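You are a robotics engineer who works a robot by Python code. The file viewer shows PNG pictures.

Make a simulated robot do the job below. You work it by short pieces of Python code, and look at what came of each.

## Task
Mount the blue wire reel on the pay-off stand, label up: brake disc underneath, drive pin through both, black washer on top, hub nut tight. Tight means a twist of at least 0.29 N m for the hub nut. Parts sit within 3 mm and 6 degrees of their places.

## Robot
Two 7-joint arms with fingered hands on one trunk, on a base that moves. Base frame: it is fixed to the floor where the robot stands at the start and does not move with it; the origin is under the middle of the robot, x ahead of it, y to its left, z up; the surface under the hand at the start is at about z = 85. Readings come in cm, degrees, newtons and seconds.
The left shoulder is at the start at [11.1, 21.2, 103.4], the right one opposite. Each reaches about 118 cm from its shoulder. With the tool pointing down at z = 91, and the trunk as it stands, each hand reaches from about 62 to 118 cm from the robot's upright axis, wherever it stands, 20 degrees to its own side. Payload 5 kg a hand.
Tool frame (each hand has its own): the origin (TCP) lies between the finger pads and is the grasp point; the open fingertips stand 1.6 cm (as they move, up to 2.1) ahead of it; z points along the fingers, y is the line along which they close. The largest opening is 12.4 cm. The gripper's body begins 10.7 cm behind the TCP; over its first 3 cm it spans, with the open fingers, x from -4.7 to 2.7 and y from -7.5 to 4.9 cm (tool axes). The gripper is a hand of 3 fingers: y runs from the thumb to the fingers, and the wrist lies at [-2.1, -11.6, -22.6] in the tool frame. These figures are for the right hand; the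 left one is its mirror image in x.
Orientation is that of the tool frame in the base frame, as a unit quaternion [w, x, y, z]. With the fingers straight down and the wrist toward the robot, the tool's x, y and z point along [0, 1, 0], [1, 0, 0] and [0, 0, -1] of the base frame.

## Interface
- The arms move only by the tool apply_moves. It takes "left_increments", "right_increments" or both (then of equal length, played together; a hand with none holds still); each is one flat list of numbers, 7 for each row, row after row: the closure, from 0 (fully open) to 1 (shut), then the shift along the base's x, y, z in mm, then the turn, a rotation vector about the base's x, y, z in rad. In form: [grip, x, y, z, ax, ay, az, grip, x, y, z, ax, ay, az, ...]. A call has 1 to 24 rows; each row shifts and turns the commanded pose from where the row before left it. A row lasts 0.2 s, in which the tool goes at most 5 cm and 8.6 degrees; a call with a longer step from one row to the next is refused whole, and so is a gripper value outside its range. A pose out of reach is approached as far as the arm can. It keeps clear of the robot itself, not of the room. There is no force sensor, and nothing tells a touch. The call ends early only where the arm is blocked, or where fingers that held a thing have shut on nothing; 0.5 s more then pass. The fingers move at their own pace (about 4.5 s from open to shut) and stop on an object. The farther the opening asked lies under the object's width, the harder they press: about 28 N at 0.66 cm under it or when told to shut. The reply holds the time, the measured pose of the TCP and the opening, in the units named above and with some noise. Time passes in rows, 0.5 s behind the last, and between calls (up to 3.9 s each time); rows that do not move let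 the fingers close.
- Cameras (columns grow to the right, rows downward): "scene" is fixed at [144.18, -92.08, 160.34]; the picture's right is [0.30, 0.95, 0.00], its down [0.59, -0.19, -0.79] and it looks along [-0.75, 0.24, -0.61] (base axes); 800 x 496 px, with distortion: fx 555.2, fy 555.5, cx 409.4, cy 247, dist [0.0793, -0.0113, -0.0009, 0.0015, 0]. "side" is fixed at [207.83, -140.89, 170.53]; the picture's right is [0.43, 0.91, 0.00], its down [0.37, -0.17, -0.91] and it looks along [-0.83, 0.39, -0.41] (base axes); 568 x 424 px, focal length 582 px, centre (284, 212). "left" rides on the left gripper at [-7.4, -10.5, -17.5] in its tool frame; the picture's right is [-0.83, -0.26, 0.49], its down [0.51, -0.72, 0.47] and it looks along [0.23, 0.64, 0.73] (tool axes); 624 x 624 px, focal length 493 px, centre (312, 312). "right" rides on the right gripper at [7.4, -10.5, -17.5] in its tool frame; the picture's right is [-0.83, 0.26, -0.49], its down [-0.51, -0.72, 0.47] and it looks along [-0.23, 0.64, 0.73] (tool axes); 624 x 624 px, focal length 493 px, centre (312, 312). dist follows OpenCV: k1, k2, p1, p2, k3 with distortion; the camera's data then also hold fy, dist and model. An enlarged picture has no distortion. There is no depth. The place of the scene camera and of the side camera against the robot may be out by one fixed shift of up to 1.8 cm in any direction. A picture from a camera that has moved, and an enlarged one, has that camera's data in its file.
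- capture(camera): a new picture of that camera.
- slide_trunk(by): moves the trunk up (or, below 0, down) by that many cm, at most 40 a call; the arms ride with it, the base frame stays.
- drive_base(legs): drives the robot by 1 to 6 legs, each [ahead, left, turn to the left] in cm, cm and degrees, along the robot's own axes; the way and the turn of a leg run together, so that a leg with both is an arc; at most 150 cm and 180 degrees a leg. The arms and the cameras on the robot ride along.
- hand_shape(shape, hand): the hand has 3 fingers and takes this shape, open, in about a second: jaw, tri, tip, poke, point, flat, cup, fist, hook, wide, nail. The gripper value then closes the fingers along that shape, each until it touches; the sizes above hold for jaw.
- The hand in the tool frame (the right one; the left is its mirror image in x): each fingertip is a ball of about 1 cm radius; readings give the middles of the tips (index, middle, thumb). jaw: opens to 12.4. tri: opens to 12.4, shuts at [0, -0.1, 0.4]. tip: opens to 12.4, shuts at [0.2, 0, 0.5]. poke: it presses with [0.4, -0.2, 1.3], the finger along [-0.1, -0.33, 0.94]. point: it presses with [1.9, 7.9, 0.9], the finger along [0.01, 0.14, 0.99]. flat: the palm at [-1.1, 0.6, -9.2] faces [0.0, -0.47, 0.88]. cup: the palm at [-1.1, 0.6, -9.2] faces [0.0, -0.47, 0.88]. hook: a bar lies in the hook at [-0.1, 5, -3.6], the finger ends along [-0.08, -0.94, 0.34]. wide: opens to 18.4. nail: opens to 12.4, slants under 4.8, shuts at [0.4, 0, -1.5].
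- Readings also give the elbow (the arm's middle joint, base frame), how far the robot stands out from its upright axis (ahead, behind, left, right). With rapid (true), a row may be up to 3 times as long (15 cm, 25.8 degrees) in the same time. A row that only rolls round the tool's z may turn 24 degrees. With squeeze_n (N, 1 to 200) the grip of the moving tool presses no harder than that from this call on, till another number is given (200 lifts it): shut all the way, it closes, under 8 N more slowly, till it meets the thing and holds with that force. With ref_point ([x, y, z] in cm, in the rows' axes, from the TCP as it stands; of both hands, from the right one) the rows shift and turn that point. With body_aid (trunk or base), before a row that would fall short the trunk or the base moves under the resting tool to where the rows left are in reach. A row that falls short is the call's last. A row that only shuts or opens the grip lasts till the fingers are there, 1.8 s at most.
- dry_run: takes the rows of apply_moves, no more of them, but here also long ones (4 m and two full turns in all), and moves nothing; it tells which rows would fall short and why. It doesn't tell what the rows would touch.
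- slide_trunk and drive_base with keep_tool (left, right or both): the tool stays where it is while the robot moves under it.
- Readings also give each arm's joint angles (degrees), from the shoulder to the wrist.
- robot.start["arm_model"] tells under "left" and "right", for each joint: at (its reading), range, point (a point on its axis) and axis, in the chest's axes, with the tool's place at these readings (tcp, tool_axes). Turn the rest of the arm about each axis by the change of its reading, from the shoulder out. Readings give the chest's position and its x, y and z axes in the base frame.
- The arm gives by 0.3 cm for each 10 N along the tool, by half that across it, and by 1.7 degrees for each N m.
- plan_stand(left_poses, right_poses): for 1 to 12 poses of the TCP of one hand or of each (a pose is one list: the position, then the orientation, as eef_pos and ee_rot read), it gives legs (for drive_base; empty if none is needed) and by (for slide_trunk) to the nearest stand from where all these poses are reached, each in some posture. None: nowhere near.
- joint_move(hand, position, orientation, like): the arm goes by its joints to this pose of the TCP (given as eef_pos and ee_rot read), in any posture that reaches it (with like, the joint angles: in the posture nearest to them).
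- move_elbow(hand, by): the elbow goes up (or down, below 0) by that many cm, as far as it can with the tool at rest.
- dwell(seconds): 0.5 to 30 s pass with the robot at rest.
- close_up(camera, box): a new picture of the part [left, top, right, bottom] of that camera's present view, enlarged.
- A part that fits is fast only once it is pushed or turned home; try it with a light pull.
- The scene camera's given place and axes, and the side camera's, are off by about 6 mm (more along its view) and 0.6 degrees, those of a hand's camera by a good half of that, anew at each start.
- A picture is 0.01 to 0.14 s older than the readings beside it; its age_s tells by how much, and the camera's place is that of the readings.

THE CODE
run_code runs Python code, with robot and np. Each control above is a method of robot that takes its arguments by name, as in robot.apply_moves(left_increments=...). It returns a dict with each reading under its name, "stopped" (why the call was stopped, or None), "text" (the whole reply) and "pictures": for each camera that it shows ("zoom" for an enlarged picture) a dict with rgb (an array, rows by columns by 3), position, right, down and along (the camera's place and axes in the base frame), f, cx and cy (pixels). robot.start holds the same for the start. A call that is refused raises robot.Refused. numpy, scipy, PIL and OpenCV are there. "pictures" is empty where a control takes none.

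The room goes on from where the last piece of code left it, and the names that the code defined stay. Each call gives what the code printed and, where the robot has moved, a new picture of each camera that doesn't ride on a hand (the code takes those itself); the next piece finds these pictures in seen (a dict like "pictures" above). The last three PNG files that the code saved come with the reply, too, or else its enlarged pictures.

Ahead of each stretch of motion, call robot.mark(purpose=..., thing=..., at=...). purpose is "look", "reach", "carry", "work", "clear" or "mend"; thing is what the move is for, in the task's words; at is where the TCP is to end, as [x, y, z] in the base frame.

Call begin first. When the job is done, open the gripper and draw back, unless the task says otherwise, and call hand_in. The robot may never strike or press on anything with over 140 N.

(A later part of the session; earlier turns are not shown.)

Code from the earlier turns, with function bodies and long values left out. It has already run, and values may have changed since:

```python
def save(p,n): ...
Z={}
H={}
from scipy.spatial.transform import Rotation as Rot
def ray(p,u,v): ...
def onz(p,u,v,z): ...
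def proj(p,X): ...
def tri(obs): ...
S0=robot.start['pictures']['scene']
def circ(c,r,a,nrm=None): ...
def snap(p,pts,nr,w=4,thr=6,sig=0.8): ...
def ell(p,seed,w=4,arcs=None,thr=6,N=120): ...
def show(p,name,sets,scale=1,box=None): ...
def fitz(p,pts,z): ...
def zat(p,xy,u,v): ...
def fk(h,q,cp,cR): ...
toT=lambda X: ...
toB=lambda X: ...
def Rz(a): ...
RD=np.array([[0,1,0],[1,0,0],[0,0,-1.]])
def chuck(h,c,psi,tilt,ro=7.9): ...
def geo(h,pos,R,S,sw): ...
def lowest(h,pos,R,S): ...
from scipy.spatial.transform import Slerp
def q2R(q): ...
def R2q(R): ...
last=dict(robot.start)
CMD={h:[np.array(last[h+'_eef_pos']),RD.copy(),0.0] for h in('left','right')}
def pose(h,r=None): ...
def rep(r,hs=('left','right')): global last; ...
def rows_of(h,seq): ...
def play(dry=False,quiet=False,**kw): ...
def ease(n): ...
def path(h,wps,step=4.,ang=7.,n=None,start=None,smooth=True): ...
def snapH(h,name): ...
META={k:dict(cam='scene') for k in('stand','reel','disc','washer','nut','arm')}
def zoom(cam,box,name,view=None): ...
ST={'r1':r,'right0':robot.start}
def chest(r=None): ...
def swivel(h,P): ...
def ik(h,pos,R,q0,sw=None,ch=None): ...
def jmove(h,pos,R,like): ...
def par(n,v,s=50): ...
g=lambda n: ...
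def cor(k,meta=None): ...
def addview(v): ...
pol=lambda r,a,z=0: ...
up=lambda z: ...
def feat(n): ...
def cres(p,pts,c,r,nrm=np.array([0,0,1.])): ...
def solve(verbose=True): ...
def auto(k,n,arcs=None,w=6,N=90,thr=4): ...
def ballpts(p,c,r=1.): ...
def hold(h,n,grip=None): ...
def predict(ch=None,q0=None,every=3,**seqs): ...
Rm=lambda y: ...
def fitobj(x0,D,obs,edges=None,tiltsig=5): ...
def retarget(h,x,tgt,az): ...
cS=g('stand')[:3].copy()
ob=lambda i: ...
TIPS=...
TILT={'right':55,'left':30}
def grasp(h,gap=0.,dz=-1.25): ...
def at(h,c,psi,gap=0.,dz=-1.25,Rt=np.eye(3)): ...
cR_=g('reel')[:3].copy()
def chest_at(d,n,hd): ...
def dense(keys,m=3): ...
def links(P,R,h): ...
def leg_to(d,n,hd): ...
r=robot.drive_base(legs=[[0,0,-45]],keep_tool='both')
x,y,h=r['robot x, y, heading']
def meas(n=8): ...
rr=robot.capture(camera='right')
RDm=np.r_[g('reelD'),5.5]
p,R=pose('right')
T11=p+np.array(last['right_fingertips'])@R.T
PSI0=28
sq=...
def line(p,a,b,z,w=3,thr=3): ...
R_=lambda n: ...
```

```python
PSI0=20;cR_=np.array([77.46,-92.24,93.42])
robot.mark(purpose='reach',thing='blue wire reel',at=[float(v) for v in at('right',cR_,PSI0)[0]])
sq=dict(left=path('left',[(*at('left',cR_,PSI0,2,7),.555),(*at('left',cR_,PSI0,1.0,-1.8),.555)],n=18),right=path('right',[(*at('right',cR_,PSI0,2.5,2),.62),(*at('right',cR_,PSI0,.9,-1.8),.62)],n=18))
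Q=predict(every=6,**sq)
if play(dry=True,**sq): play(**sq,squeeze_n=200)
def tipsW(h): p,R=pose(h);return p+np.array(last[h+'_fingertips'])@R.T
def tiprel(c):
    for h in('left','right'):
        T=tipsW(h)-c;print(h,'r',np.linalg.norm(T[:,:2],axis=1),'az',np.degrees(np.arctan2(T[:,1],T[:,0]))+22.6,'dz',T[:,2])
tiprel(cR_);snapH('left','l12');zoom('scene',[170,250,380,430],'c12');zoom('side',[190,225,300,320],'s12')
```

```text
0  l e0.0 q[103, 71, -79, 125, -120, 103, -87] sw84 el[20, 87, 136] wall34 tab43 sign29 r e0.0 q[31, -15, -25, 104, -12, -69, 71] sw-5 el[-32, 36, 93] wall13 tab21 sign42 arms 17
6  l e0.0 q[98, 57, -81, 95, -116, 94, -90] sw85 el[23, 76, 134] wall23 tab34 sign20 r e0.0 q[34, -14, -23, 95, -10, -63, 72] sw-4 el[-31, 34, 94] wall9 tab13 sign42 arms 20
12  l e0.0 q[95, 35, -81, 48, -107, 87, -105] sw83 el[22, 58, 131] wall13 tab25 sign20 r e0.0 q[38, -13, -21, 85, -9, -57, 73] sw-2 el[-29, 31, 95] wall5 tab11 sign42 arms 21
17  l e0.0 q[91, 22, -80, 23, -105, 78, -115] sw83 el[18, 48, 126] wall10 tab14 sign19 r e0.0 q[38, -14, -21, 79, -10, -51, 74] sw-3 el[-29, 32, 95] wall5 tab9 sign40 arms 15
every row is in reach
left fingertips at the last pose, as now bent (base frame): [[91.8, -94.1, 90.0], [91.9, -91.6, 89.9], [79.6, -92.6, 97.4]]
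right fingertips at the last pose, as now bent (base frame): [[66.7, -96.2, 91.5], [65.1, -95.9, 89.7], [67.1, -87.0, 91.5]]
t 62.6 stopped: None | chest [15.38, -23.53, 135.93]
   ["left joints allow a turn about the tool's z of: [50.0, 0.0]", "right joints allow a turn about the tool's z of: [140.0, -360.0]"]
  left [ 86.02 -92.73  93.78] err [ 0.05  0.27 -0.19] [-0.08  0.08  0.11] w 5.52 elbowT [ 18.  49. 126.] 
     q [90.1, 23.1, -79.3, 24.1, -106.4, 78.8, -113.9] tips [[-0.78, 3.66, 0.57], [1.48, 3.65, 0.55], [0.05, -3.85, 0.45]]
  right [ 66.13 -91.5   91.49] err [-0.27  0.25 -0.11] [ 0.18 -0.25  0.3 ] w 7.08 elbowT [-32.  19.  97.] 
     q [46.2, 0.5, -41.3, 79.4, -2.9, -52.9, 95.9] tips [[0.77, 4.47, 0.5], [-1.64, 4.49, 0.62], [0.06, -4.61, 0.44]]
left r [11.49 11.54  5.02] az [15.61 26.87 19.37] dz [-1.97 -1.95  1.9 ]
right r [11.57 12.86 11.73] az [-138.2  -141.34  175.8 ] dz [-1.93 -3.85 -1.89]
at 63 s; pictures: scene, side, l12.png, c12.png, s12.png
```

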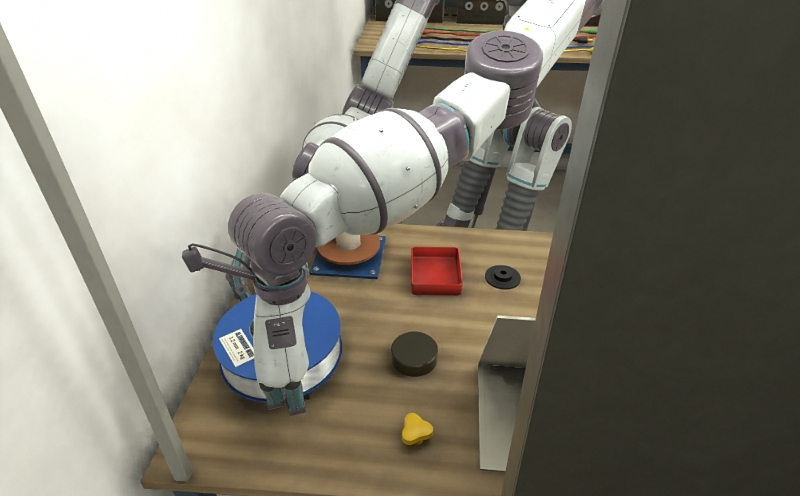

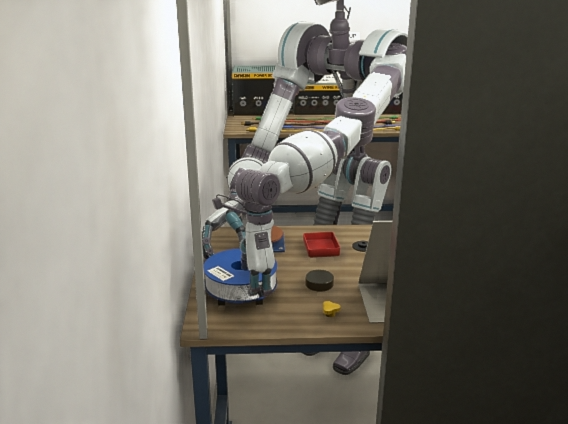

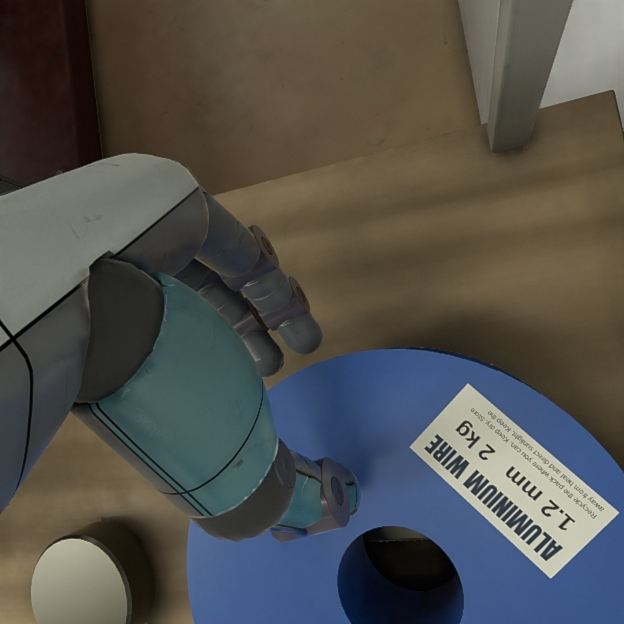

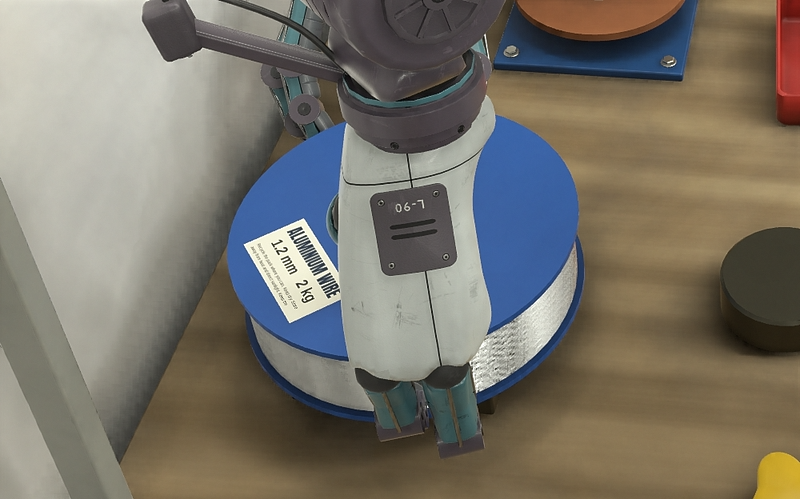

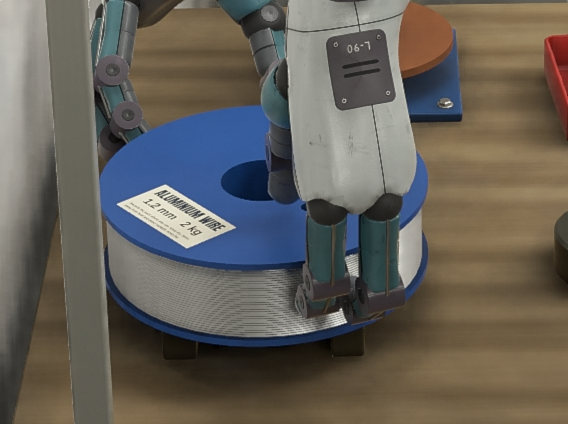

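```python
snapH('right','r12');Z['r12']=H['r12'];META['r12']=dict(cam='right');Z['l12']=H['l12'];META['l12']=dict(cam='left')
xl=fitobj([*cR_,17,0,0],RDm,[('l12','top',[(235,320),(165,195)]),('l12','bore',[(150,30)])],tiltsig=.3)
def tipsC(h): return CMD[h][0]+np.array(last[h+'_fingertips'])@CMD[h][1].T
zoom('side',[235,255,290,305],'s12b')
show(Z['s12b'],'o1.png',[np.vstack([ballpts(cor('s12b'),c) for c in T]) for T in(tipsW('left'),tipsC('left'))])
show(Z['l12'],'o2.png',[np.vstack([ballpts(cor('l12'),c) for c in tipsW('left')]),proj(cor('l12'),circ(cR_,10,np.linspace(0,6.28,100)))])
show(Z['r12'],'o3.png',[np.vstack([ballpts(cor('r12'),c) for c in tipsW('right')]),proj(cor('r12'),circ(cR_,10,np.linspace(0,6.28,100)))])
keys=[(cR_,20),(cR_+up(9.5)+[-3,2,0],18),((cR_+cS)/2*[1,1,0]+up(103.3),2),(np.r_[cS[:2],103.3],-20),(np.r_[cS[:2],96],-33),(np.r_[cS[:2],96],44),(np.r_[cS[:2],96],-33),(np.r_[cS[:2],94],-33)]
K=dense(keys);sq={h:[(*at(h,*k),CMD[h][2]) for k in K] for h in('left','right')};predict(**sq);play(dry=True,**sq)
```

```text
fit [ 77.77 -92.16  93.22  17.    -0.22  -0.04] rms 0.66
0  l e0.0 q[90, 25, -79, 28, -107, 80, -111] sw82 el[19, 50, 126] wall10 tab14 sign19 r e0.0 q[48, 0, -43, 78, -3, -53, 98] sw25 el[-31, 19, 98] wall6 tab10 sign39 arms 14
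3  l e0.0 q[94, 33, -79, 49, -106, 88, -103] sw81 el[22, 57, 130] wall10 tab24 sign22 r e0.0 q[48, 1, -41, 92, -2, -67, 96] sw24 el[-31, 19, 98] wall7 tab16 sign43 arms 16
6  l e0.0 q[93, 41, -80, 73, -105, 90, -102] sw83 el[23, 63, 129] wall10 tab24 sign25 r e0.0 q[35, 0, -43, 111, -23, -85, 106] sw16 el[-37, 26, 92] wall14 tab20 sign45 arms 16
9  l e0.0 q[91, 43, -80, 95, -105, 91, -104] sw83 el[23, 65, 128] wall11 tab24 sign30 r e0.0 q[16, -7, -48, 125, -55, -99, 111] sw-2 el[-44, 41, 89] wall25 tab20 sign51 arms 15
12  l e0.0 q[88, 40, -84, 91, -108, 83, -117] sw85 el[22, 63, 126] wall11 tab17 sign29 r e0.0 q[13, -11, -50, 112, -65, -100, 126] sw-7 el[-43, 45, 89] wall28 tab13 sign44 arms 12
15  l e0.0 q[82, 52, -79, 108, -108, 94, -37] sw84 el[22, 73, 125] wall20 tab17 sign27 r e0.0 q[36, 35, -44, 116, 31, -49, 79] sw49 el[-58, 7, 99] wall2 tab13 sign56 arms 23
18  l e0.0 q[88, 40, -84, 91, -108, 83, -117] sw85 el[22, 63, 126] wall11 tab17 sign29 r e0.0 q[16, -9, -52, 112, -62, -103, 128] sw-3 el[-43, 42, 89] wall28 tab13 sign44 arms 12
21  l e0.0 q[87, 40, -85, 91, -109, 82, -117] sw85 el[22, 63, 125] wall11 tab15 sign28 r e0.0 q[15, -8, -52, 110, -62, -102, 130] sw-4 el[-44, 43, 89] wall28 tab11 sign44 arms 12
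every row is in reach
left fingertips at the last pose, as now bent (base frame): [[57.1, -84.2, 92.8], [59.0, -82.9, 92.8], [54.1, -78.4, 96.6]]
right fingertips at the last pose, as now bent (base frame): [[42.9, -69.5, 92.7], [42.2, -68.1, 90.8], [50.4, -64.3, 92.6]]
at 63 s; pictures: scene, side, o1.png, o2.png, o3.png
```

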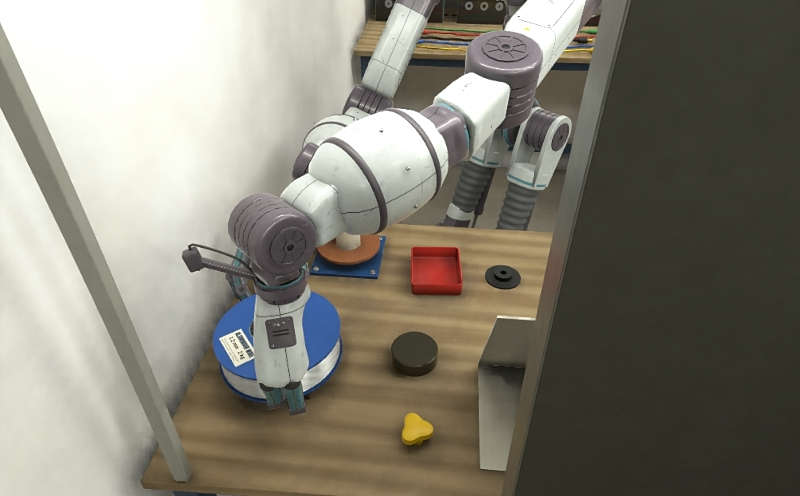

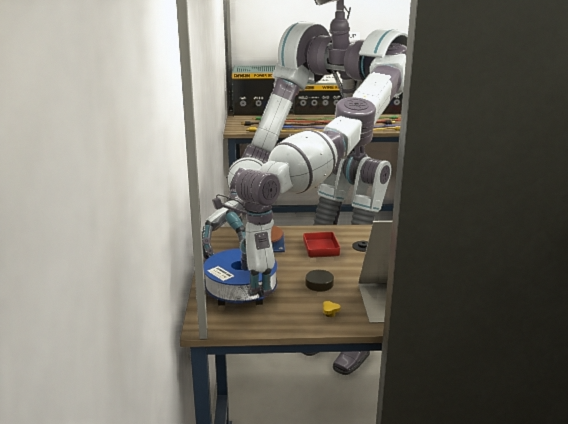

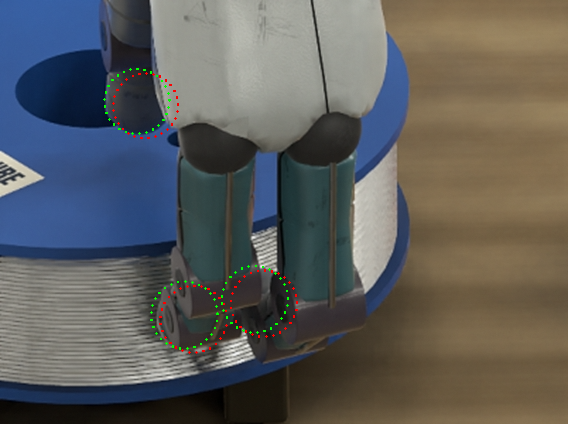

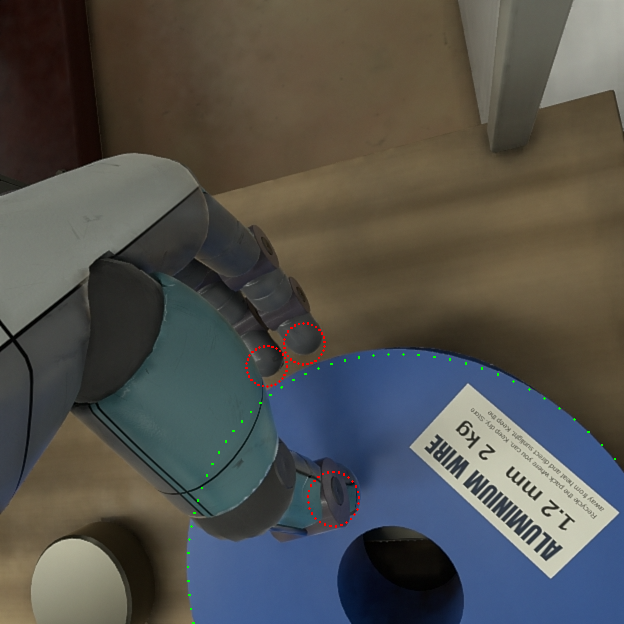

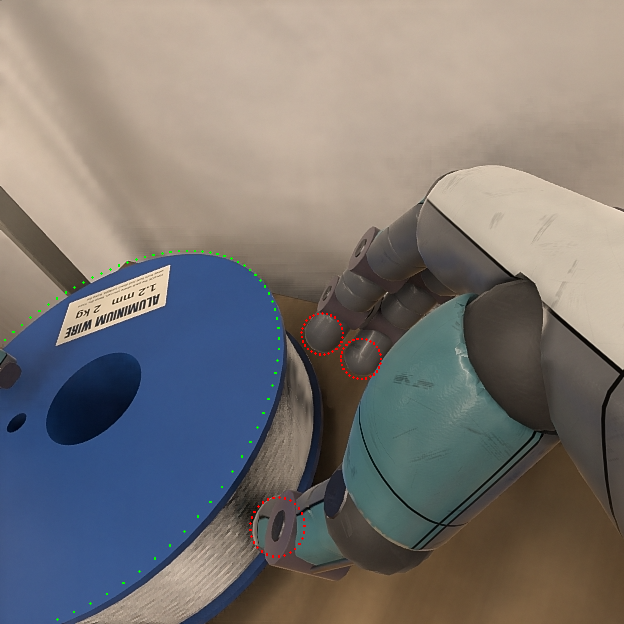

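```python
def incmd(h,c): p,R=pose(h);return CMD[h][0]+CMD[h][1]@(R.T@(np.array(c)-p))
xr=fitobj([*(cR_+[-.25,.25,-.1]),17,0,0],RDm,[('r12','top',[(270,80)]),('r12','bore',None),('r12','hole',None)],tiltsig=.3)
print('reel in right cmd frame',incmd('right',xr[:3])-cR_,'left',incmd('left',xl[:3])-cR_);tiprel(xr[:3])
TIPS['left']=np.array([[-.8,3.68,.56],[1.5,3.68,.56],[0.03,-3.82,.42]])
def both(keys,n,**kw):
    """keys: list of (c,psi,gap,dz[,tilt]) with weights"""
    K=np.array([[*k[0],*k[1:4],*(k[4] if len(k)>4 else (0,0))] for k in keys],float)
    L=[max(np.linalg.norm(b[:3]-a[:3])+abs(b[3]-a[3])*.25,abs(b[4]-a[4])*3,abs(b[5]-a[5])*3,1e-3) for a,b in zip(K,K[1:])];T=np.r_[0,np.cumsum(L)]
    s=np.arange(1,n+1)/n;ts=(.4*ease(n)+.6*(1-np.cos(np.pi*s))/2)*T[-1]
    V=np.array([[np.interp(t,T,K[:,j]) for j in range(8)] for t in ts])
    if kw.get('smooth'):
        for _ in range(2): Q=np.vstack([K[0],V]);V[:-1]=.25*Q[:-2]+.5*Q[1:-1]+.25*Q[2:]
    return {h:[(*at(h,v[:3],v[3],v[4],v[5],Rot.from_rotvec(np.radians([v[6],v[7],0])).as_matrix()),CMD[h][2]) for v in V] for h in('left','right')}
sq=both([(cR_,20,.95,-1.8),(cR_,20,0.1,-1.6),(cR_,20,-.6,-1.35)],6)
play(**sq);tiprel(cR_)
def look(i,x0):
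    for h in('left','right'): k=h[0]+str(i);snapH(h,k);Z[k]=H[k];META[k]=dict(cam=h)
    x=fitobj(x0,RDm,[(k,'top',[(270,80)]),(k,'bore',None)],tiltsig=5);tiprel(x[:3]);return x
xr=look(13,[*cR_,17,0,0]);zoom('side',[190,225,300,320],'s13');zoom('right',[200,280,480,600],'r13z')
```

```text
fit [ 77.36 -92.22  93.19  16.95   0.02   0.  ] rms 0.5
reel in right cmd frame [ 0.17 -0.28 -0.18] left [ 0.26 -0.18 -0.02]
left r [11.59 11.63  5.12] az [15.59 26.76 19.24] dz [-1.73 -1.71  2.13]
right r [11.48 12.77 11.64] az [-137.96 -141.15  175.65] dz [-1.69 -3.62 -1.65]
t 64.2 stopped: None | chest [15.35, -23.57, 135.86]
   ["left joints allow a turn about the tool's z of: [60.0, -10.0]", "right joints allow a turn about the tool's z of: [140.0, -360.0]"]
  left [ 84.62 -92.73  94.3 ] err [ 0.17  0.18 -0.09] [ 0.03 -0.32  0.24] w 5.85 elbowT [ 19.  51. 126.] 
     q [89.8, 25.6, -79.7, 30.9, -106.9, 79.9, -109.6] tips [[-0.88, 4.09, 0.54], [1.64, 3.96, 0.5], [-0.07, -3.87, 0.46]]
  right [ 67.27 -91.88  91.83] err [-0.63 -0.07 -0.22] [ 0.13  0.02 -0.1 ] w 7.26 elbowT [-30.  20.  97.] 
     q [47.2, -0.9, -41.1, 77.8, -3.7, -53.2, 95.9] tips [[0.84, 4.7, 0.52], [-1.64, 4.49, 0.62], [-0.31, -4.83, 0.2]]
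left r [10.51 10.47  3.59] az [14.38 28.19 16.  ] dz [-1.62 -1.51  2.4 ]
right r [10.74 11.93 10.99] az [-133.06 -138.15  174.5 ] dz [-1.56 -3.5  -1.67]
fit [ 77.37 -92.26  93.22  17.     0.     0.06] rms 0.46
left r [10.6  10.56  3.68] az [14.53 28.22 16.39] dz [-1.42 -1.32  2.59]
right r [10.65 11.84 10.92] az [-132.94 -138.07  174.2 ] dz [-1.36 -3.31 -1.48]
at 64 s; pictures: scene, side, o_r13.png, s13.png, r13z.png
```

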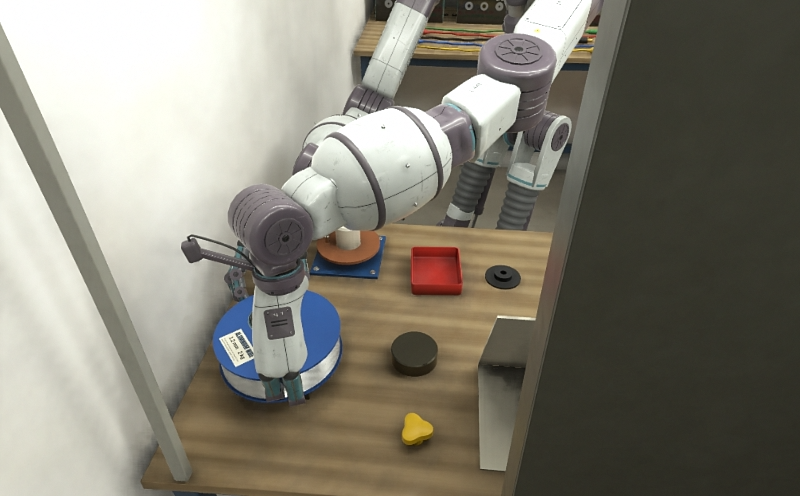

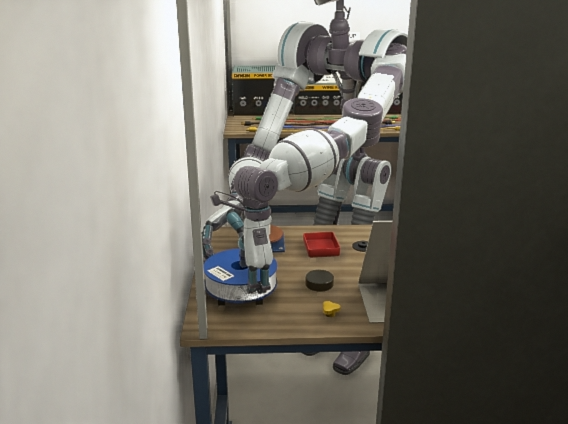

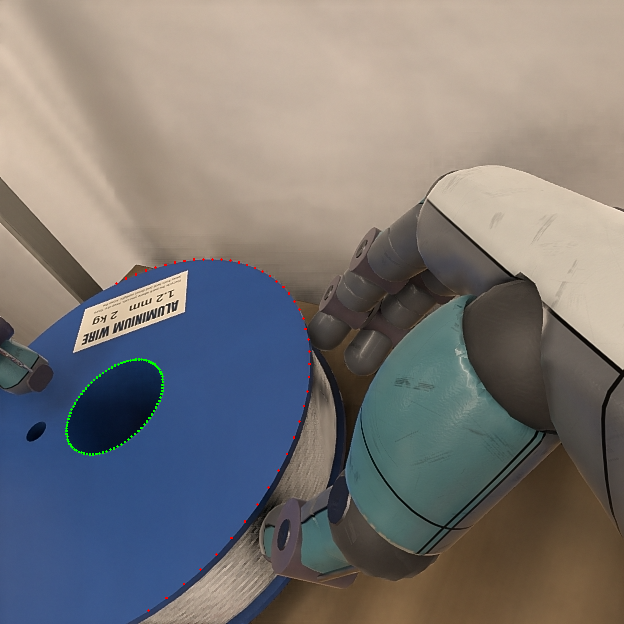

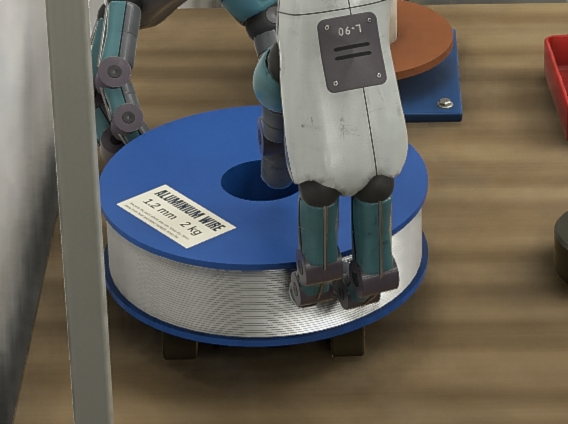

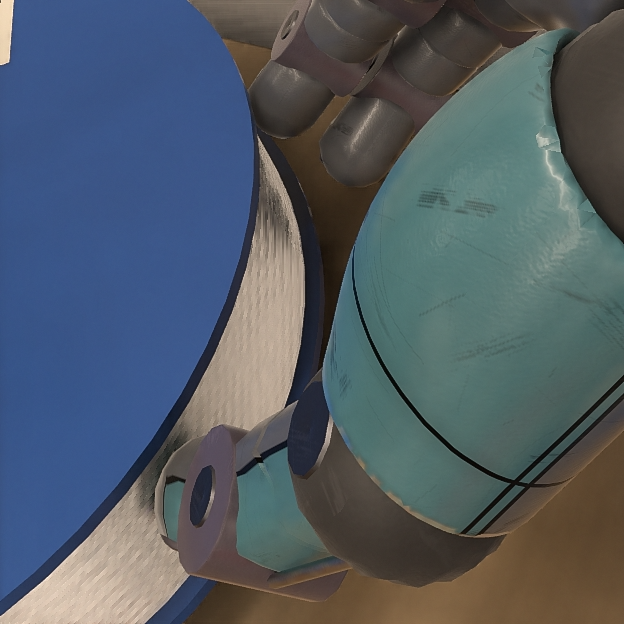

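```python
robot.mark(purpose='carry',thing='blue wire reel',at=[float(v) for v in at('right',np.r_[cS[:2],95.8],-33)[0]])
TIPS['right']=np.array([[.8,4.48,.52],[-1.62,4.49,.58],[-0.15,-4.58,.4]])
sq=both([(cR_,20,-.6,-1.35),(cR_,20,-.95,-1.2),(cR_+up(1.5),20,-.95,-1.1)],8)
play(**sq)
xr=look(14,[*(cR_+up(1)),17,0,0]);zoom('side',[190,225,300,320],'s14');zoom('scene',[170,250,380,430],'c14')
x=fitobj([*(cR_+up(1.2)),17,0,0],RDm,[('c14','top',[(120,225),(320,20)]),('s14','top',[(110,260)]),('s14','bot',[(90,165)]),('c14','bot',[(115,160),(5,40)])])
```

```text
t 66.4 stopped: None | chest [15.49, -23.64, 136.05]
   ["left joints allow a turn about the tool's z of: [60.0, -10.0]", "right joints allow a turn about the tool's z of: [130.0, -360.0]"]
  left [ 84.95 -92.69  96.23] err [0.85 0.2  0.09] [ 0.08 -1.16  0.47] w 5.4 elbowT [ 20.  52. 127.] 
     q [90.9, 26.9, -80.0, 33.8, -107.4, 81.2, -107.9] tips [[-0.94, 3.51, 0.52], [1.6, 3.72, 0.48], [-0.07, -3.87, 0.46]]
  right [ 67.72 -91.95  93.13] err [-0.59 -0.12 -0.73] [-0.1   0.56  0.17] w 7.43 elbowT [-30.  18.  99.] 
     q [50.1, 0.6, -44.6, 78.3, -1.8, -55.8, 99.5] tips [[0.73, 4.96, 0.48], [-1.62, 4.42, 0.49], [-0.99, -4.65, 0.35]]
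fit [ 77.54 -92.12  93.32  17.    -7.74  -3.88] rms 3.69
left r [10.33 10.54  3.83] az [13.62 27.61 14.94] dz [0.76 0.7  4.37]
right r [10.74 11.73 10.8 ] az [-130.5  -137.34  175.7 ] dz [-0.29 -2.04 -0.85]
fit [ 76.83 -92.05  93.56  17.    -6.28   3.54] rms 1.14
at 66 s; pictures: scene, side, c14.png, o_c14.png, o_s14.png
```

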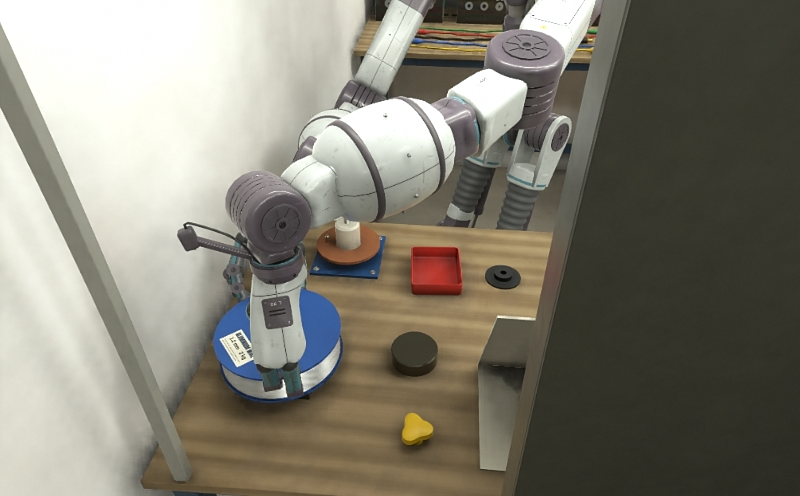

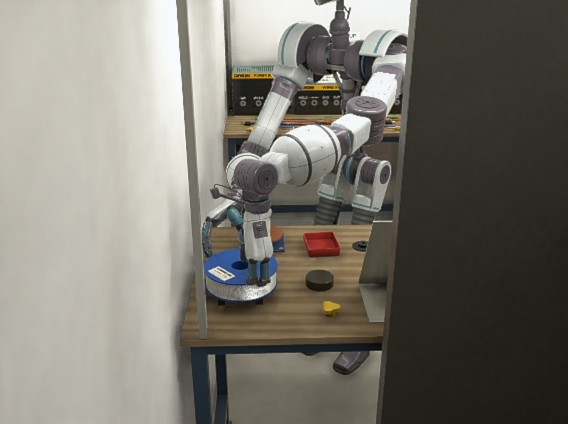

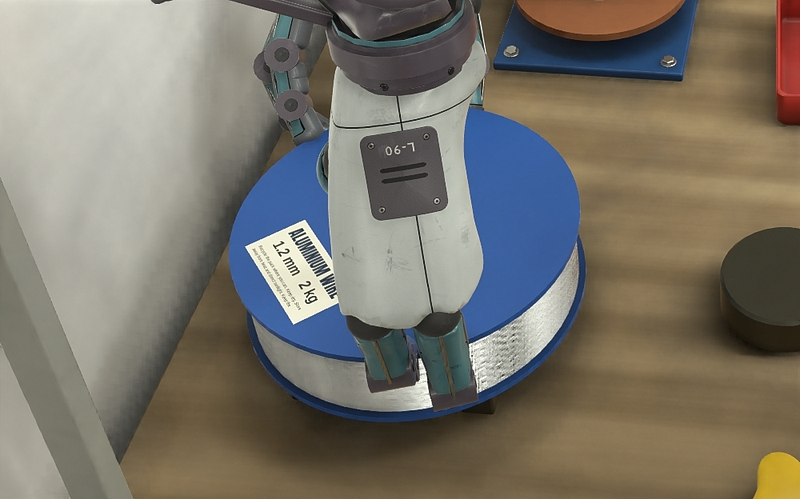

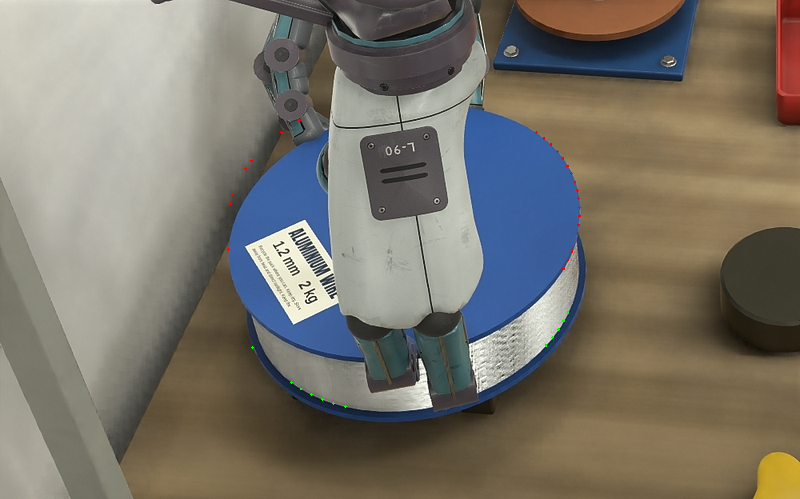

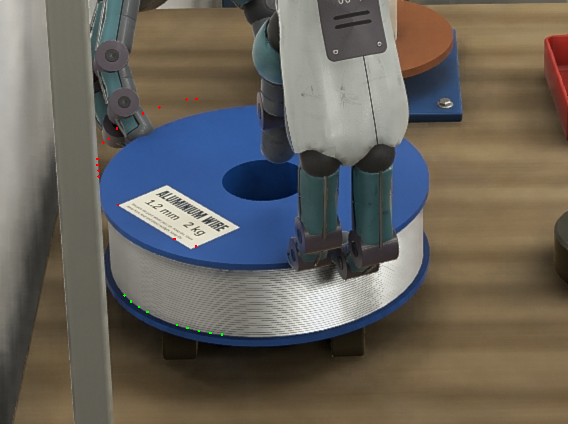

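```python
obs=lambda i:[(f'c{i}','top',[(120,215),(320,20)]),(f's{i}','top',[(110,260),(345,20)]),(f's{i}','bot',[(20,160)]),(f'c{i}','bot',[(100,160),(5,50)])]
x12=fitobj([*cR_,17,0,0],RDm,[o for o in obs(12) if o[1]=='top'])
x=fitobj([*cR_,17,0,0],RDm,[o for o in obs(14) if o[1]=='top'])
xr=fitobj([*(cR_+[0,0,0]),17,0,0],RDm,[('r14','top',[(270,80)]),('r14','bore',None)],tiltsig=.5);tiprel(xr[:3])
xl=fitobj([*(cR_+[.3,0,0]),17,0,0],RDm,[('l14','top',[(255,320),(165,195)]),('l14','bore',[(150,30)])],tiltsig=.5);tiprel(xl[:3])
zoom('right',[180,280,440,600],'r14z');zoom('left',[220,290,360,430],'l14z');zoom('side',[195,225,290,295],'s14b')
```

```text
fit [ 77.41 -92.28  93.21  17.     0.04   1.55] rms 0.61
fit [ 77.44 -92.2   93.22  17.     0.09   1.54] rms 0.66
fit [ 77.55 -92.18  93.37  17.    -0.11  -0.06] rms 0.52
left r [10.3  10.53  3.81] az [13.96 27.95 15.85] dz [0.71 0.65 4.32]
right r [10.73 11.72 10.84] az [-130.82 -137.65  175.43] dz [-0.34 -2.09 -0.9 ]
fit [ 77.78 -92.02  93.1   17.    -0.16  -0.15] rms 0.72
left r [10.1  10.29  3.61] az [12.87 27.2  12.92] dz [0.98 0.92 4.6 ]
right r [11.   11.99 10.97] az [-130.63 -137.31  176.72] dz [-0.07 -1.81 -0.63]
at 66 s; pictures: r14z.png, l14z.png, s14b.png
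```

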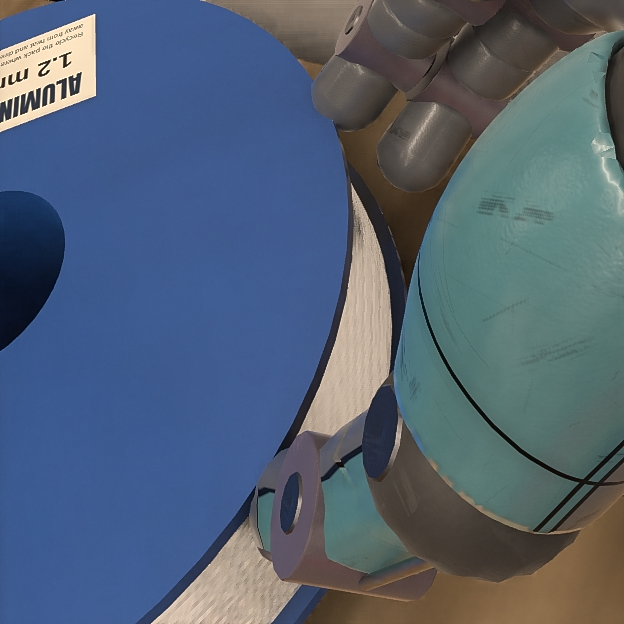

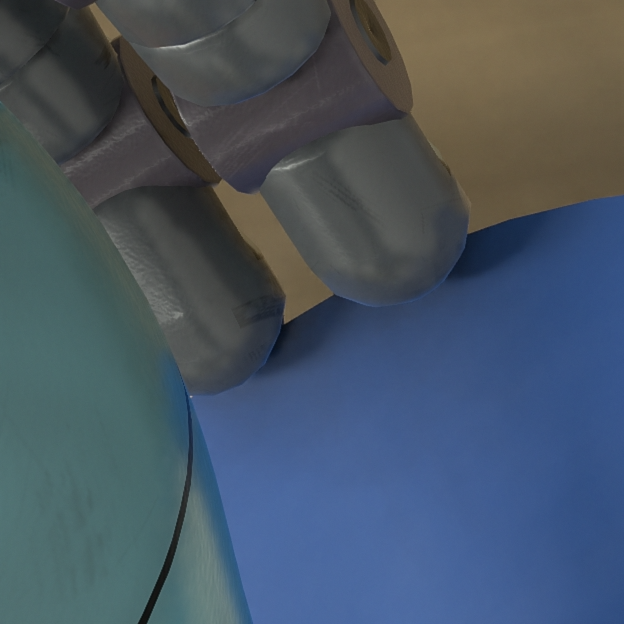

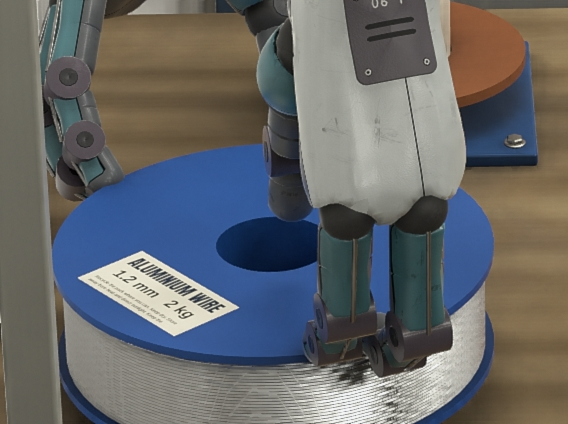

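```python
p,R=pose('right',ST['r11'])
for n,a,b in[('mid PIP',(188,343),(124,300))]:
    X,e=tri([(cor('c11hand'),*a),(cor('s11hand'),*b)]);print(n,(X-p)@R,e)
for n,(u,v) in dict(a=(146,370),b=(187,369),c=(359,366),d=(399,365)).items(): print('batten',toT(onz(cor('sreel'),u,v,84.95))-toT(cR_))
print('batten near',toT(onz(cor('r1reel'),158,538,84.95))-toT(cR_),toT(onz(cor('r11reel'),450,559,84.95))-toT(cR_))
oldL=at('left',cR_+up(1.5),20,2.5,-.5);oldR=at('right',cR_+up(1.5),18,2.0,-1.1)
cR_=cR_+[.03,.08,0]
TIPS['right']=np.array([[.8,4.7,.52],[-1.62,4.7,.56],[0,-4.8,.4]]);TILT['right']=62
def grasp(h,gap=0.,dz=-6.3):
    T=TIPS[h];R=Rot.from_euler('y',TILT[h],degrees=True).as_matrix()@RD
    p=np.array([RF[h]+gap,0,dz])-R@(T[0]+T[1])/2
    return (p,R) if h=='left' else (Rz(180)@p,Rz(180)@R)
RF=dict(left=8.7,right=8.6)
OFF=dict(left=np.zeros(3),right=np.array([.12,-.2,-.05]))
def at(h,c,psi,gap=0.,dz=-6.3,Rt=np.eye(3)):
    p,R=grasp(h,gap,dz);M=Rt@Rz(psi-22.6);return np.array(c)+M@p+OFF[h],M@R
PSI0=10;pr=at('right',cR_,PSI0,3.2,-5.6)
mid=(at('right',cR_,PSI0,6.2,-2)[0],Slerp([0,1],Rot.from_matrix([oldR[1],pr[1]]))(.65).as_matrix())
M=Rz(-10);pl=(cR_+M@(oldL[0]-cR_),M@oldL[1])
sq=dict(right=path('right',[(*oldR,.62),(*mid,.6),(*pr,.6)],n=17,step=1.5),left=path('left',[(*oldL,.555),(*pl,.555)],n=6,step=1.5)+[(*pl,.555)]*11)
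predict(**sq)
for s in sq['right'][::2]:
    T=s[0]+TIPS['right']@s[1].T-cR_;print(np.linalg.norm(T[:,:2],axis=1),T[:,2])
play(dry=True,**sq)
```

```text
mid PIP [-0.63  7.01 -4.52] [0.0, 0.0]
batten [ 6.48 -6.08 -8.47]
batten [ 6.48 -4.15 -8.47]
batten [ 6.6   3.97 -8.47]
batten [ 6.6   5.86 -8.47]
batten near [-6.7   5.9  -8.47] [-7.07  5.98 -8.47]
0  r e0.0 q[50, 1, -44, 79, -2, -56, 100] sw27 el[-30, 18, 99] wall6 tab12 sign39 l e0.0 q[91, 26, -80, 32, -107, 81, -109] sw82 el[20, 51, 127] wall10 tab16 sign19 arms 14
3  r e0.0 q[46, -1, -40, 83, -4, -63, 103] sw22 el[-31, 20, 97] wall6 tab12 sign41 l e0.1 q[93, 17, -79, 9, -106, 78, -125] sw78 el[16, 44, 129] wall10 tab17 sign21 arms 13
6  r e0.0 q[45, -6, -33, 83, -3, -73, 112] sw13 el[-28, 24, 97] wall6 tab12 sign41 l e1.0 q[93, 16, -79, 9, -105, 76, -132] sw-35 el[16, 43, 129] wall9 tab17 sign21 arms 13
9  r e0.0 q[45, -12, -25, 82, -2, -82, 122] sw4 el[-26, 28, 98] wall7 tab11 sign41 l e1.0 q[93, 16, -79, 9, -105, 76, -132] sw-35 el[16, 43, 129] wall9 tab17 sign21 arms 14
12  r e0.0 q[46, -18, -17, 77, -1, -87, 132] sw-5 el[-23, 31, 100] wall7 tab10 sign40 l e1.0 q[93, 16, -79, 9, -106, 76, -132] sw-31 el[16, 43, 129] wall9 tab17 sign21 arms 14
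15  r e0.0 q[49, -23, -9, 69, 1, -88, 143] sw-13 el[-20, 32, 102] wall4 tab7 sign39 l e1.0 q[93, 16, -78, 9, -106, 76, -132] sw-32 el[16, 43, 129] wall9 tab17 sign21 arms 14
16  r e0.0 q[49, -23, -9, 68, 2, -88, 145] sw-13 el[-19, 32, 102] wall3 tab7 sign39 l e1.0 q[93, 16, -78, 9, -106, 76, -132] sw-29 el[16, 43, 129] wall9 tab17 sign21 arms 14
[10.52 11.79 10.36] [ 0.38 -1.49  0.53]
[12.34 13.64 12.08] [ 0.41 -1.47  0.67]
[13.23 14.28 11.95] [-0.07 -1.89  1.95]
[13.75 14.56 11.53] [-0.48 -2.15  3.24]
[14.18 14.76 11.14] [-0.83 -2.26  4.44]
[14.45 14.84 10.74] [-1.2  -2.31  5.39]
[13.78 13.97  9.54] [-2.65 -3.37  4.95]
[12.57 12.58  8.1 ] [-4.54 -4.82  3.71]
[11.74 11.67  7.33] [-5.64 -5.66  2.8 ]
left hand would fall short: row 5, 6 (row 5: the arm is stretched; short by 0.8 cm and 5.0 degrees; the last pose is in reach with the trunk moved by -5.0 cm; with body_aid the robot looks for a place from which the rows are in reach)
left fingertips at the last pose, as now bent (base frame): [[89.6, -96.2, 94.5], [90.4, -93.8, 94.4], [83.7, -93.9, 98.3]]
right fingertips at the last pose, as now bent (base frame): [[65.6, -90.7, 87.5], [66.3, -88.5, 87.9], [70.2, -90.0, 96.0]]
at 66 s; pictures: scene, side
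```

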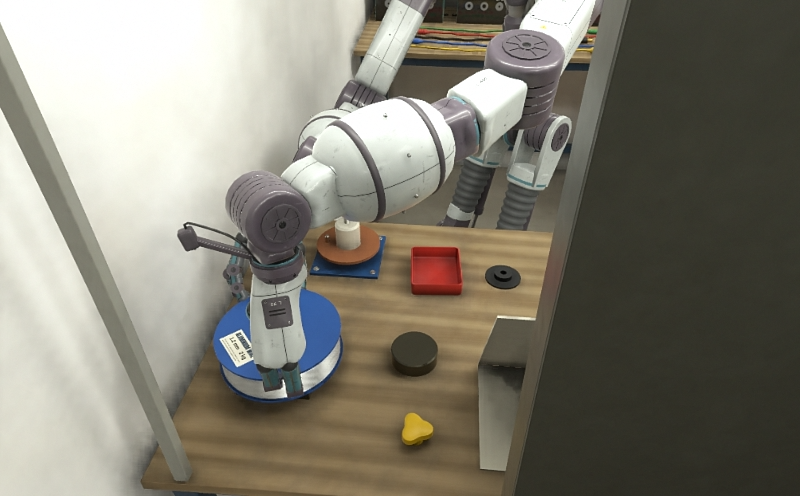

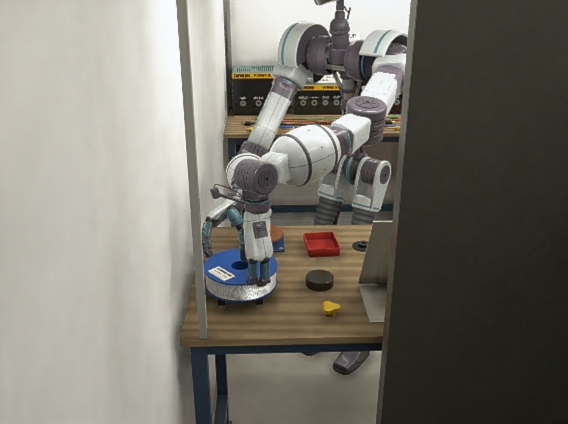

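```python
robot.mark(purpose='mend',thing='blue wire reel',at=[float(v) for v in at('right',cR_,PSI0)[0]])
pr0=at('right',cR_,PSI0,4.2,-4.6)
pl=(CMD['left'][0]+[0.3,-0.6,2.8],Rz(-10)@CMD['left'][1])
sq=dict(right=path('right',[(*oldR,.62),(*mid,.6),(*pr0,.6)],n=17,step=1.5),left=path('left',[(CMD['left'][0]+[.6,0,1.5],CMD['left'][1],.555),(*pl,.555)],n=6,step=1.5)+[(*pl,.555)]*11)
if play(dry=True,**sq):
    r=play(**sq)
    if not r['stopped']:
        v=Rz(44.5)@[5,-0.5,0]
        r=robot.drive_base(legs=[[float(v[0]),float(v[1]),0]],keep_tool='right');rep(r)
        r=robot.hand_shape(shape='hook',hand='left');rep(r);tiprel(cR_)
snapH('left','l15');zoom('side',[190,215,310,320],'s15');zoom('scene',[170,250,380,430],'c15')
```

```text
every row is in reach
left fingertips at the last pose, as now bent (base frame): [[86.7, -94.9, 96.7], [87.5, -92.5, 96.6], [80.8, -92.6, 100.5]]
right fingertips at the last pose, as now bent (base frame): [[64.6, -90.5, 88.5], [65.4, -88.3, 88.9], [69.2, -89.7, 97.0]]
t 67.7 stopped: stopped in row 5 (right hand): the held thing left the tool; the commanded pose is now the measured one | chest [15.37, -23.42, 135.97]
   ["left joints allow a turn about the tool's z of: [50.0, -10.0]", "right joints allow a turn about the tool's z of: [120.0, -360.0]", 'stopped in row 5 (right hand): the held thing left the tool; the commanded pose is now the measured one']
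  left [ 84.43 -93.08  98.29] err [ 0.03  0.41 -0.65] [0.26 0.05 4.14] w 5.52 elbowT [ 20.  51. 128.] 
     q [92.4, 26.0, -79.6, 31.7, -106.1, 82.2, -115.7] tips [[-0.85, 3.69, 0.5], [1.58, 3.7, 0.46], [-0.07, -3.87, 0.46]]
  right [ 65.14 -91.01  93.9 ] err [-1.58 -0.66  0.73] [-61.74  18.62  47.91] w 6.96 elbowT [-31.  20.  97.] 
     q [47.0, 0.1, -41.2, 83.3, -2.9, -63.1, 105.7] tips [[0.93, 4.4, 0.55], [-1.64, 4.51, 0.51], [-0.02, -4.45, 0.41]]
at 68 s; pictures: scene, side, l15.png, s15.png, c15.png
```

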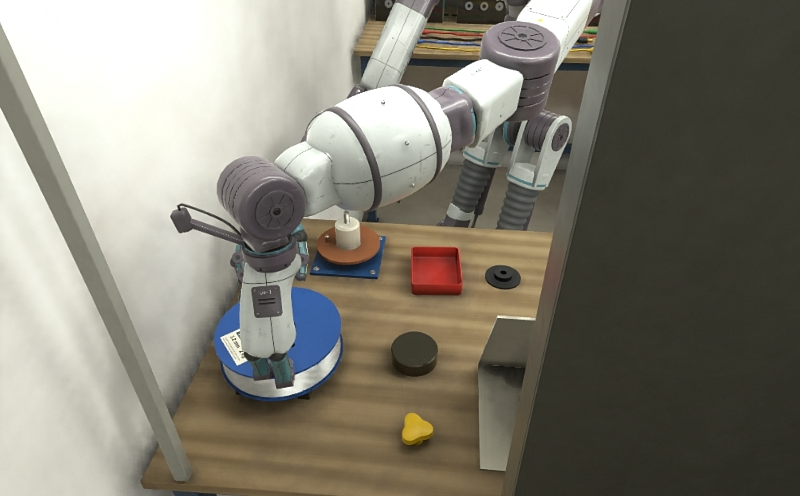

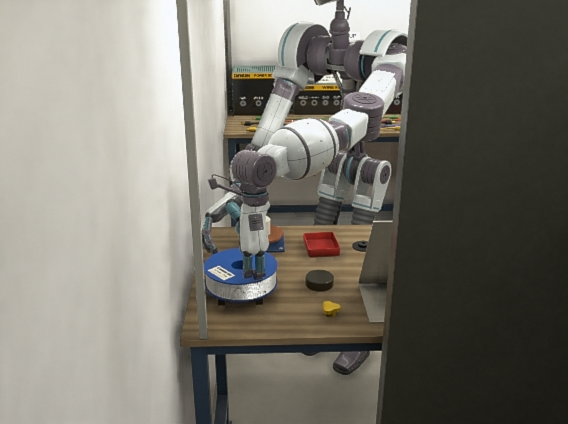

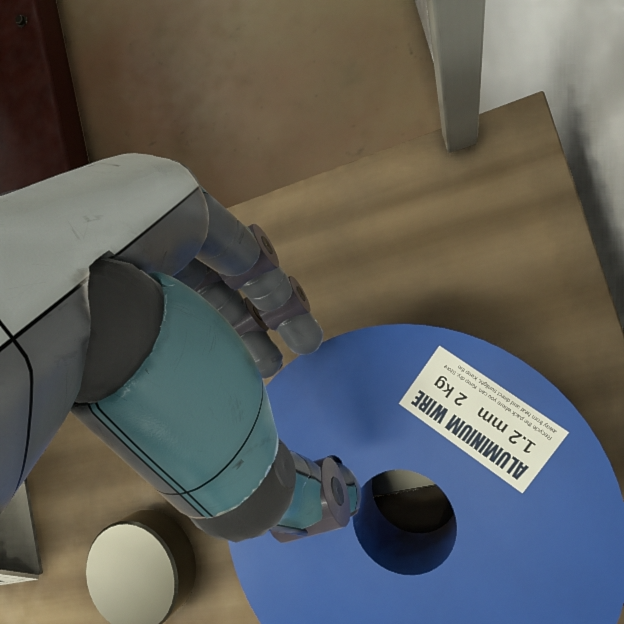

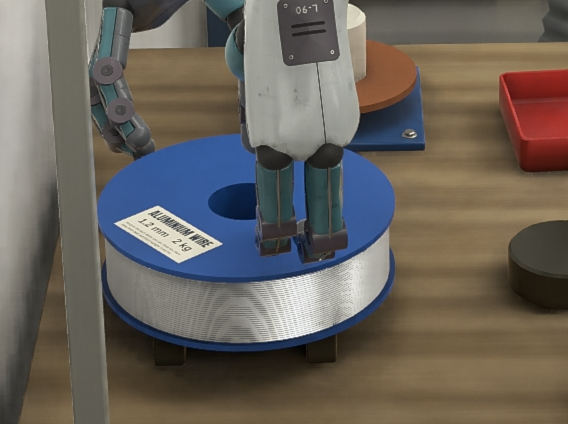

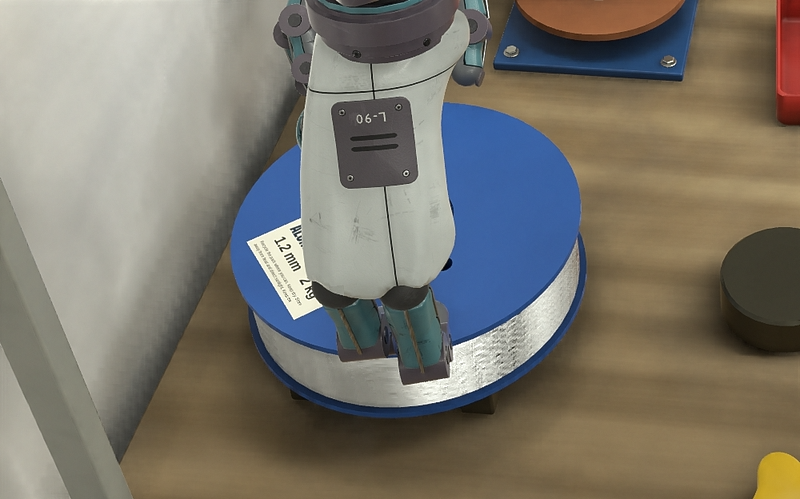

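```python
def sync():
    for h in('left','right'): CMD[h][:2]=list(pose(h))
sync()
ob2=lambda i:[(f'c{i}','top',[(175,215),(315,5)]),(f's{i}','top',[(180,255),(345,5)]),(f's{i}','bot',[(20,160)]),(f'c{i}','bot',[(100,160),(5,50)])]
xa=fitobj([*cR_,17,0,0],RDm,ob2(12),tiltsig=.01);xb=fitobj([*(cR_+[-.3,.1,0]),17,0,0],RDm,ob2(15),tiltsig=.01)
cR_=np.array([77.46,-92.27,93.42])+(xb-xa)[:3]*[1,1,0];print(cR_)
pr0=at('right',cR_,PSI0,4.2,-4.6);mid=(at('right',cR_,PSI0,6.2,-2)[0],mid[1])
sq=dict(right=path('right',[(*mid,.6),(*pr0,.6)],n=14,step=1.5))
if play(dry=True,**sq):
    r=play(**sq)
    if not r['stopped']:
        v=Rz(44.5)@[5,-0.5,0]
        r=robot.drive_base(legs=[[float(v[0]),float(v[1]),0]],keep_tool='right');rep(r)
        r=robot.hand_shape(shape='hook',hand='left');rep(r);tiprel(cR_)
snapH('left','l16');zoom('side',[190,215,310,320],'s16');zoom('scene',[170,250,380,430],'c16')
```

```text
fit [ 77.43 -92.28  93.41  17.    -0.     0.  ] rms 0.35
fit [ 77.19 -92.09  93.41  17.    -0.     0.  ] rms 0.34
[ 77.22 -92.09  93.42]
every row is in reach
right fingertips at the last pose, as now bent (base frame): [[64.7, -90.8, 89.1], [65.2, -88.3, 89.0], [68.9, -90.7, 97.0]]
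t 71.0 stopped: None | chest [15.38, -23.42, 135.99]
   ["right joints allow a turn about the tool's z of: [40.0, -170.0]"]
  right [ 66.57 -90.17  93.06] err [ 0.12  0.1  -0.11] [-0.15 -0.16  0.21] w 7.41 elbowT [-25.  16. 104.] 
     q [58.6, -1.4, -42.6, 71.4, 34.5, -82.1, 168.6] tips [[0.96, 4.59, 0.5], [-1.59, 4.65, 0.49], [0.01, -4.83, 0.4]]
t 73.1 stopped: None | chest [19.79, -26.03, 136.02]
  left [ 88.79 -95.59  98.31] err [ 4.36 -2.51  0.02] [-0.16  0.01  0.04] w 5.53 elbowT [ 25.  50. 128.] 
     q [92.4, 26.0, -79.6, 31.9, -106.1, 82.2, -115.5] tips [[-0.85, 3.69, 0.5], [1.58, 3.7, 0.46], [-0.07, -3.87, 0.46]]
  right [ 66.4  -90.2   93.25] err [-0.05  0.07  0.08] [-0.21 -0.09  0.16] w 7.41 elbowT [-25.  14. 101.] 
     q [54.4, 3.3, -42.4, 81.9, 34.7, -85.7, 170.8] tips [[0.96, 4.59, 0.5], [-1.59, 4.65, 0.49], [0.01, -4.83, 0.4]]
t 74.7 stopped: None | chest [19.76, -26.01, 136.02]
  left [ 88.77 -95.59  98.36] err [ 4.34 -2.51  0.07] [-0.16  0.01  0.04] w 4.0 elbowT [ 25.  50. 128.] 
     q [92.4, 26.0, -79.6, 31.9, -106.1, 82.2, -115.5] tips [[-1.19, 4.24, -2.0], [1.56, 4.9, -1.12], [-5.99, 6.23, -5.2]]
  right [ 66.38 -90.19  93.28] err [-0.07  0.08  0.11] [-0.29 -0.15  0.13] w 7.41 elbowT [-25.  14. 101.] 
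     q [54.4, 3.3, -42.4, 81.9, 34.7, -85.7, 170.8] tips [[0.96, 4.59, 0.5], [-1.59, 4.65, 0.49], [0.01, -4.83, 0.4]]
left r [16.87 16.74 21.39] az [ 4.05 13.45 -7.11] dz [4.54 3.45 6.31]
right r [12.78 12.78  8.4 ] az [196.73 185.28 193.43] dz [-4.43 -4.49  3.95]
at 75 s; pictures: scene, side, l16.png, s16.png, c16.png
```

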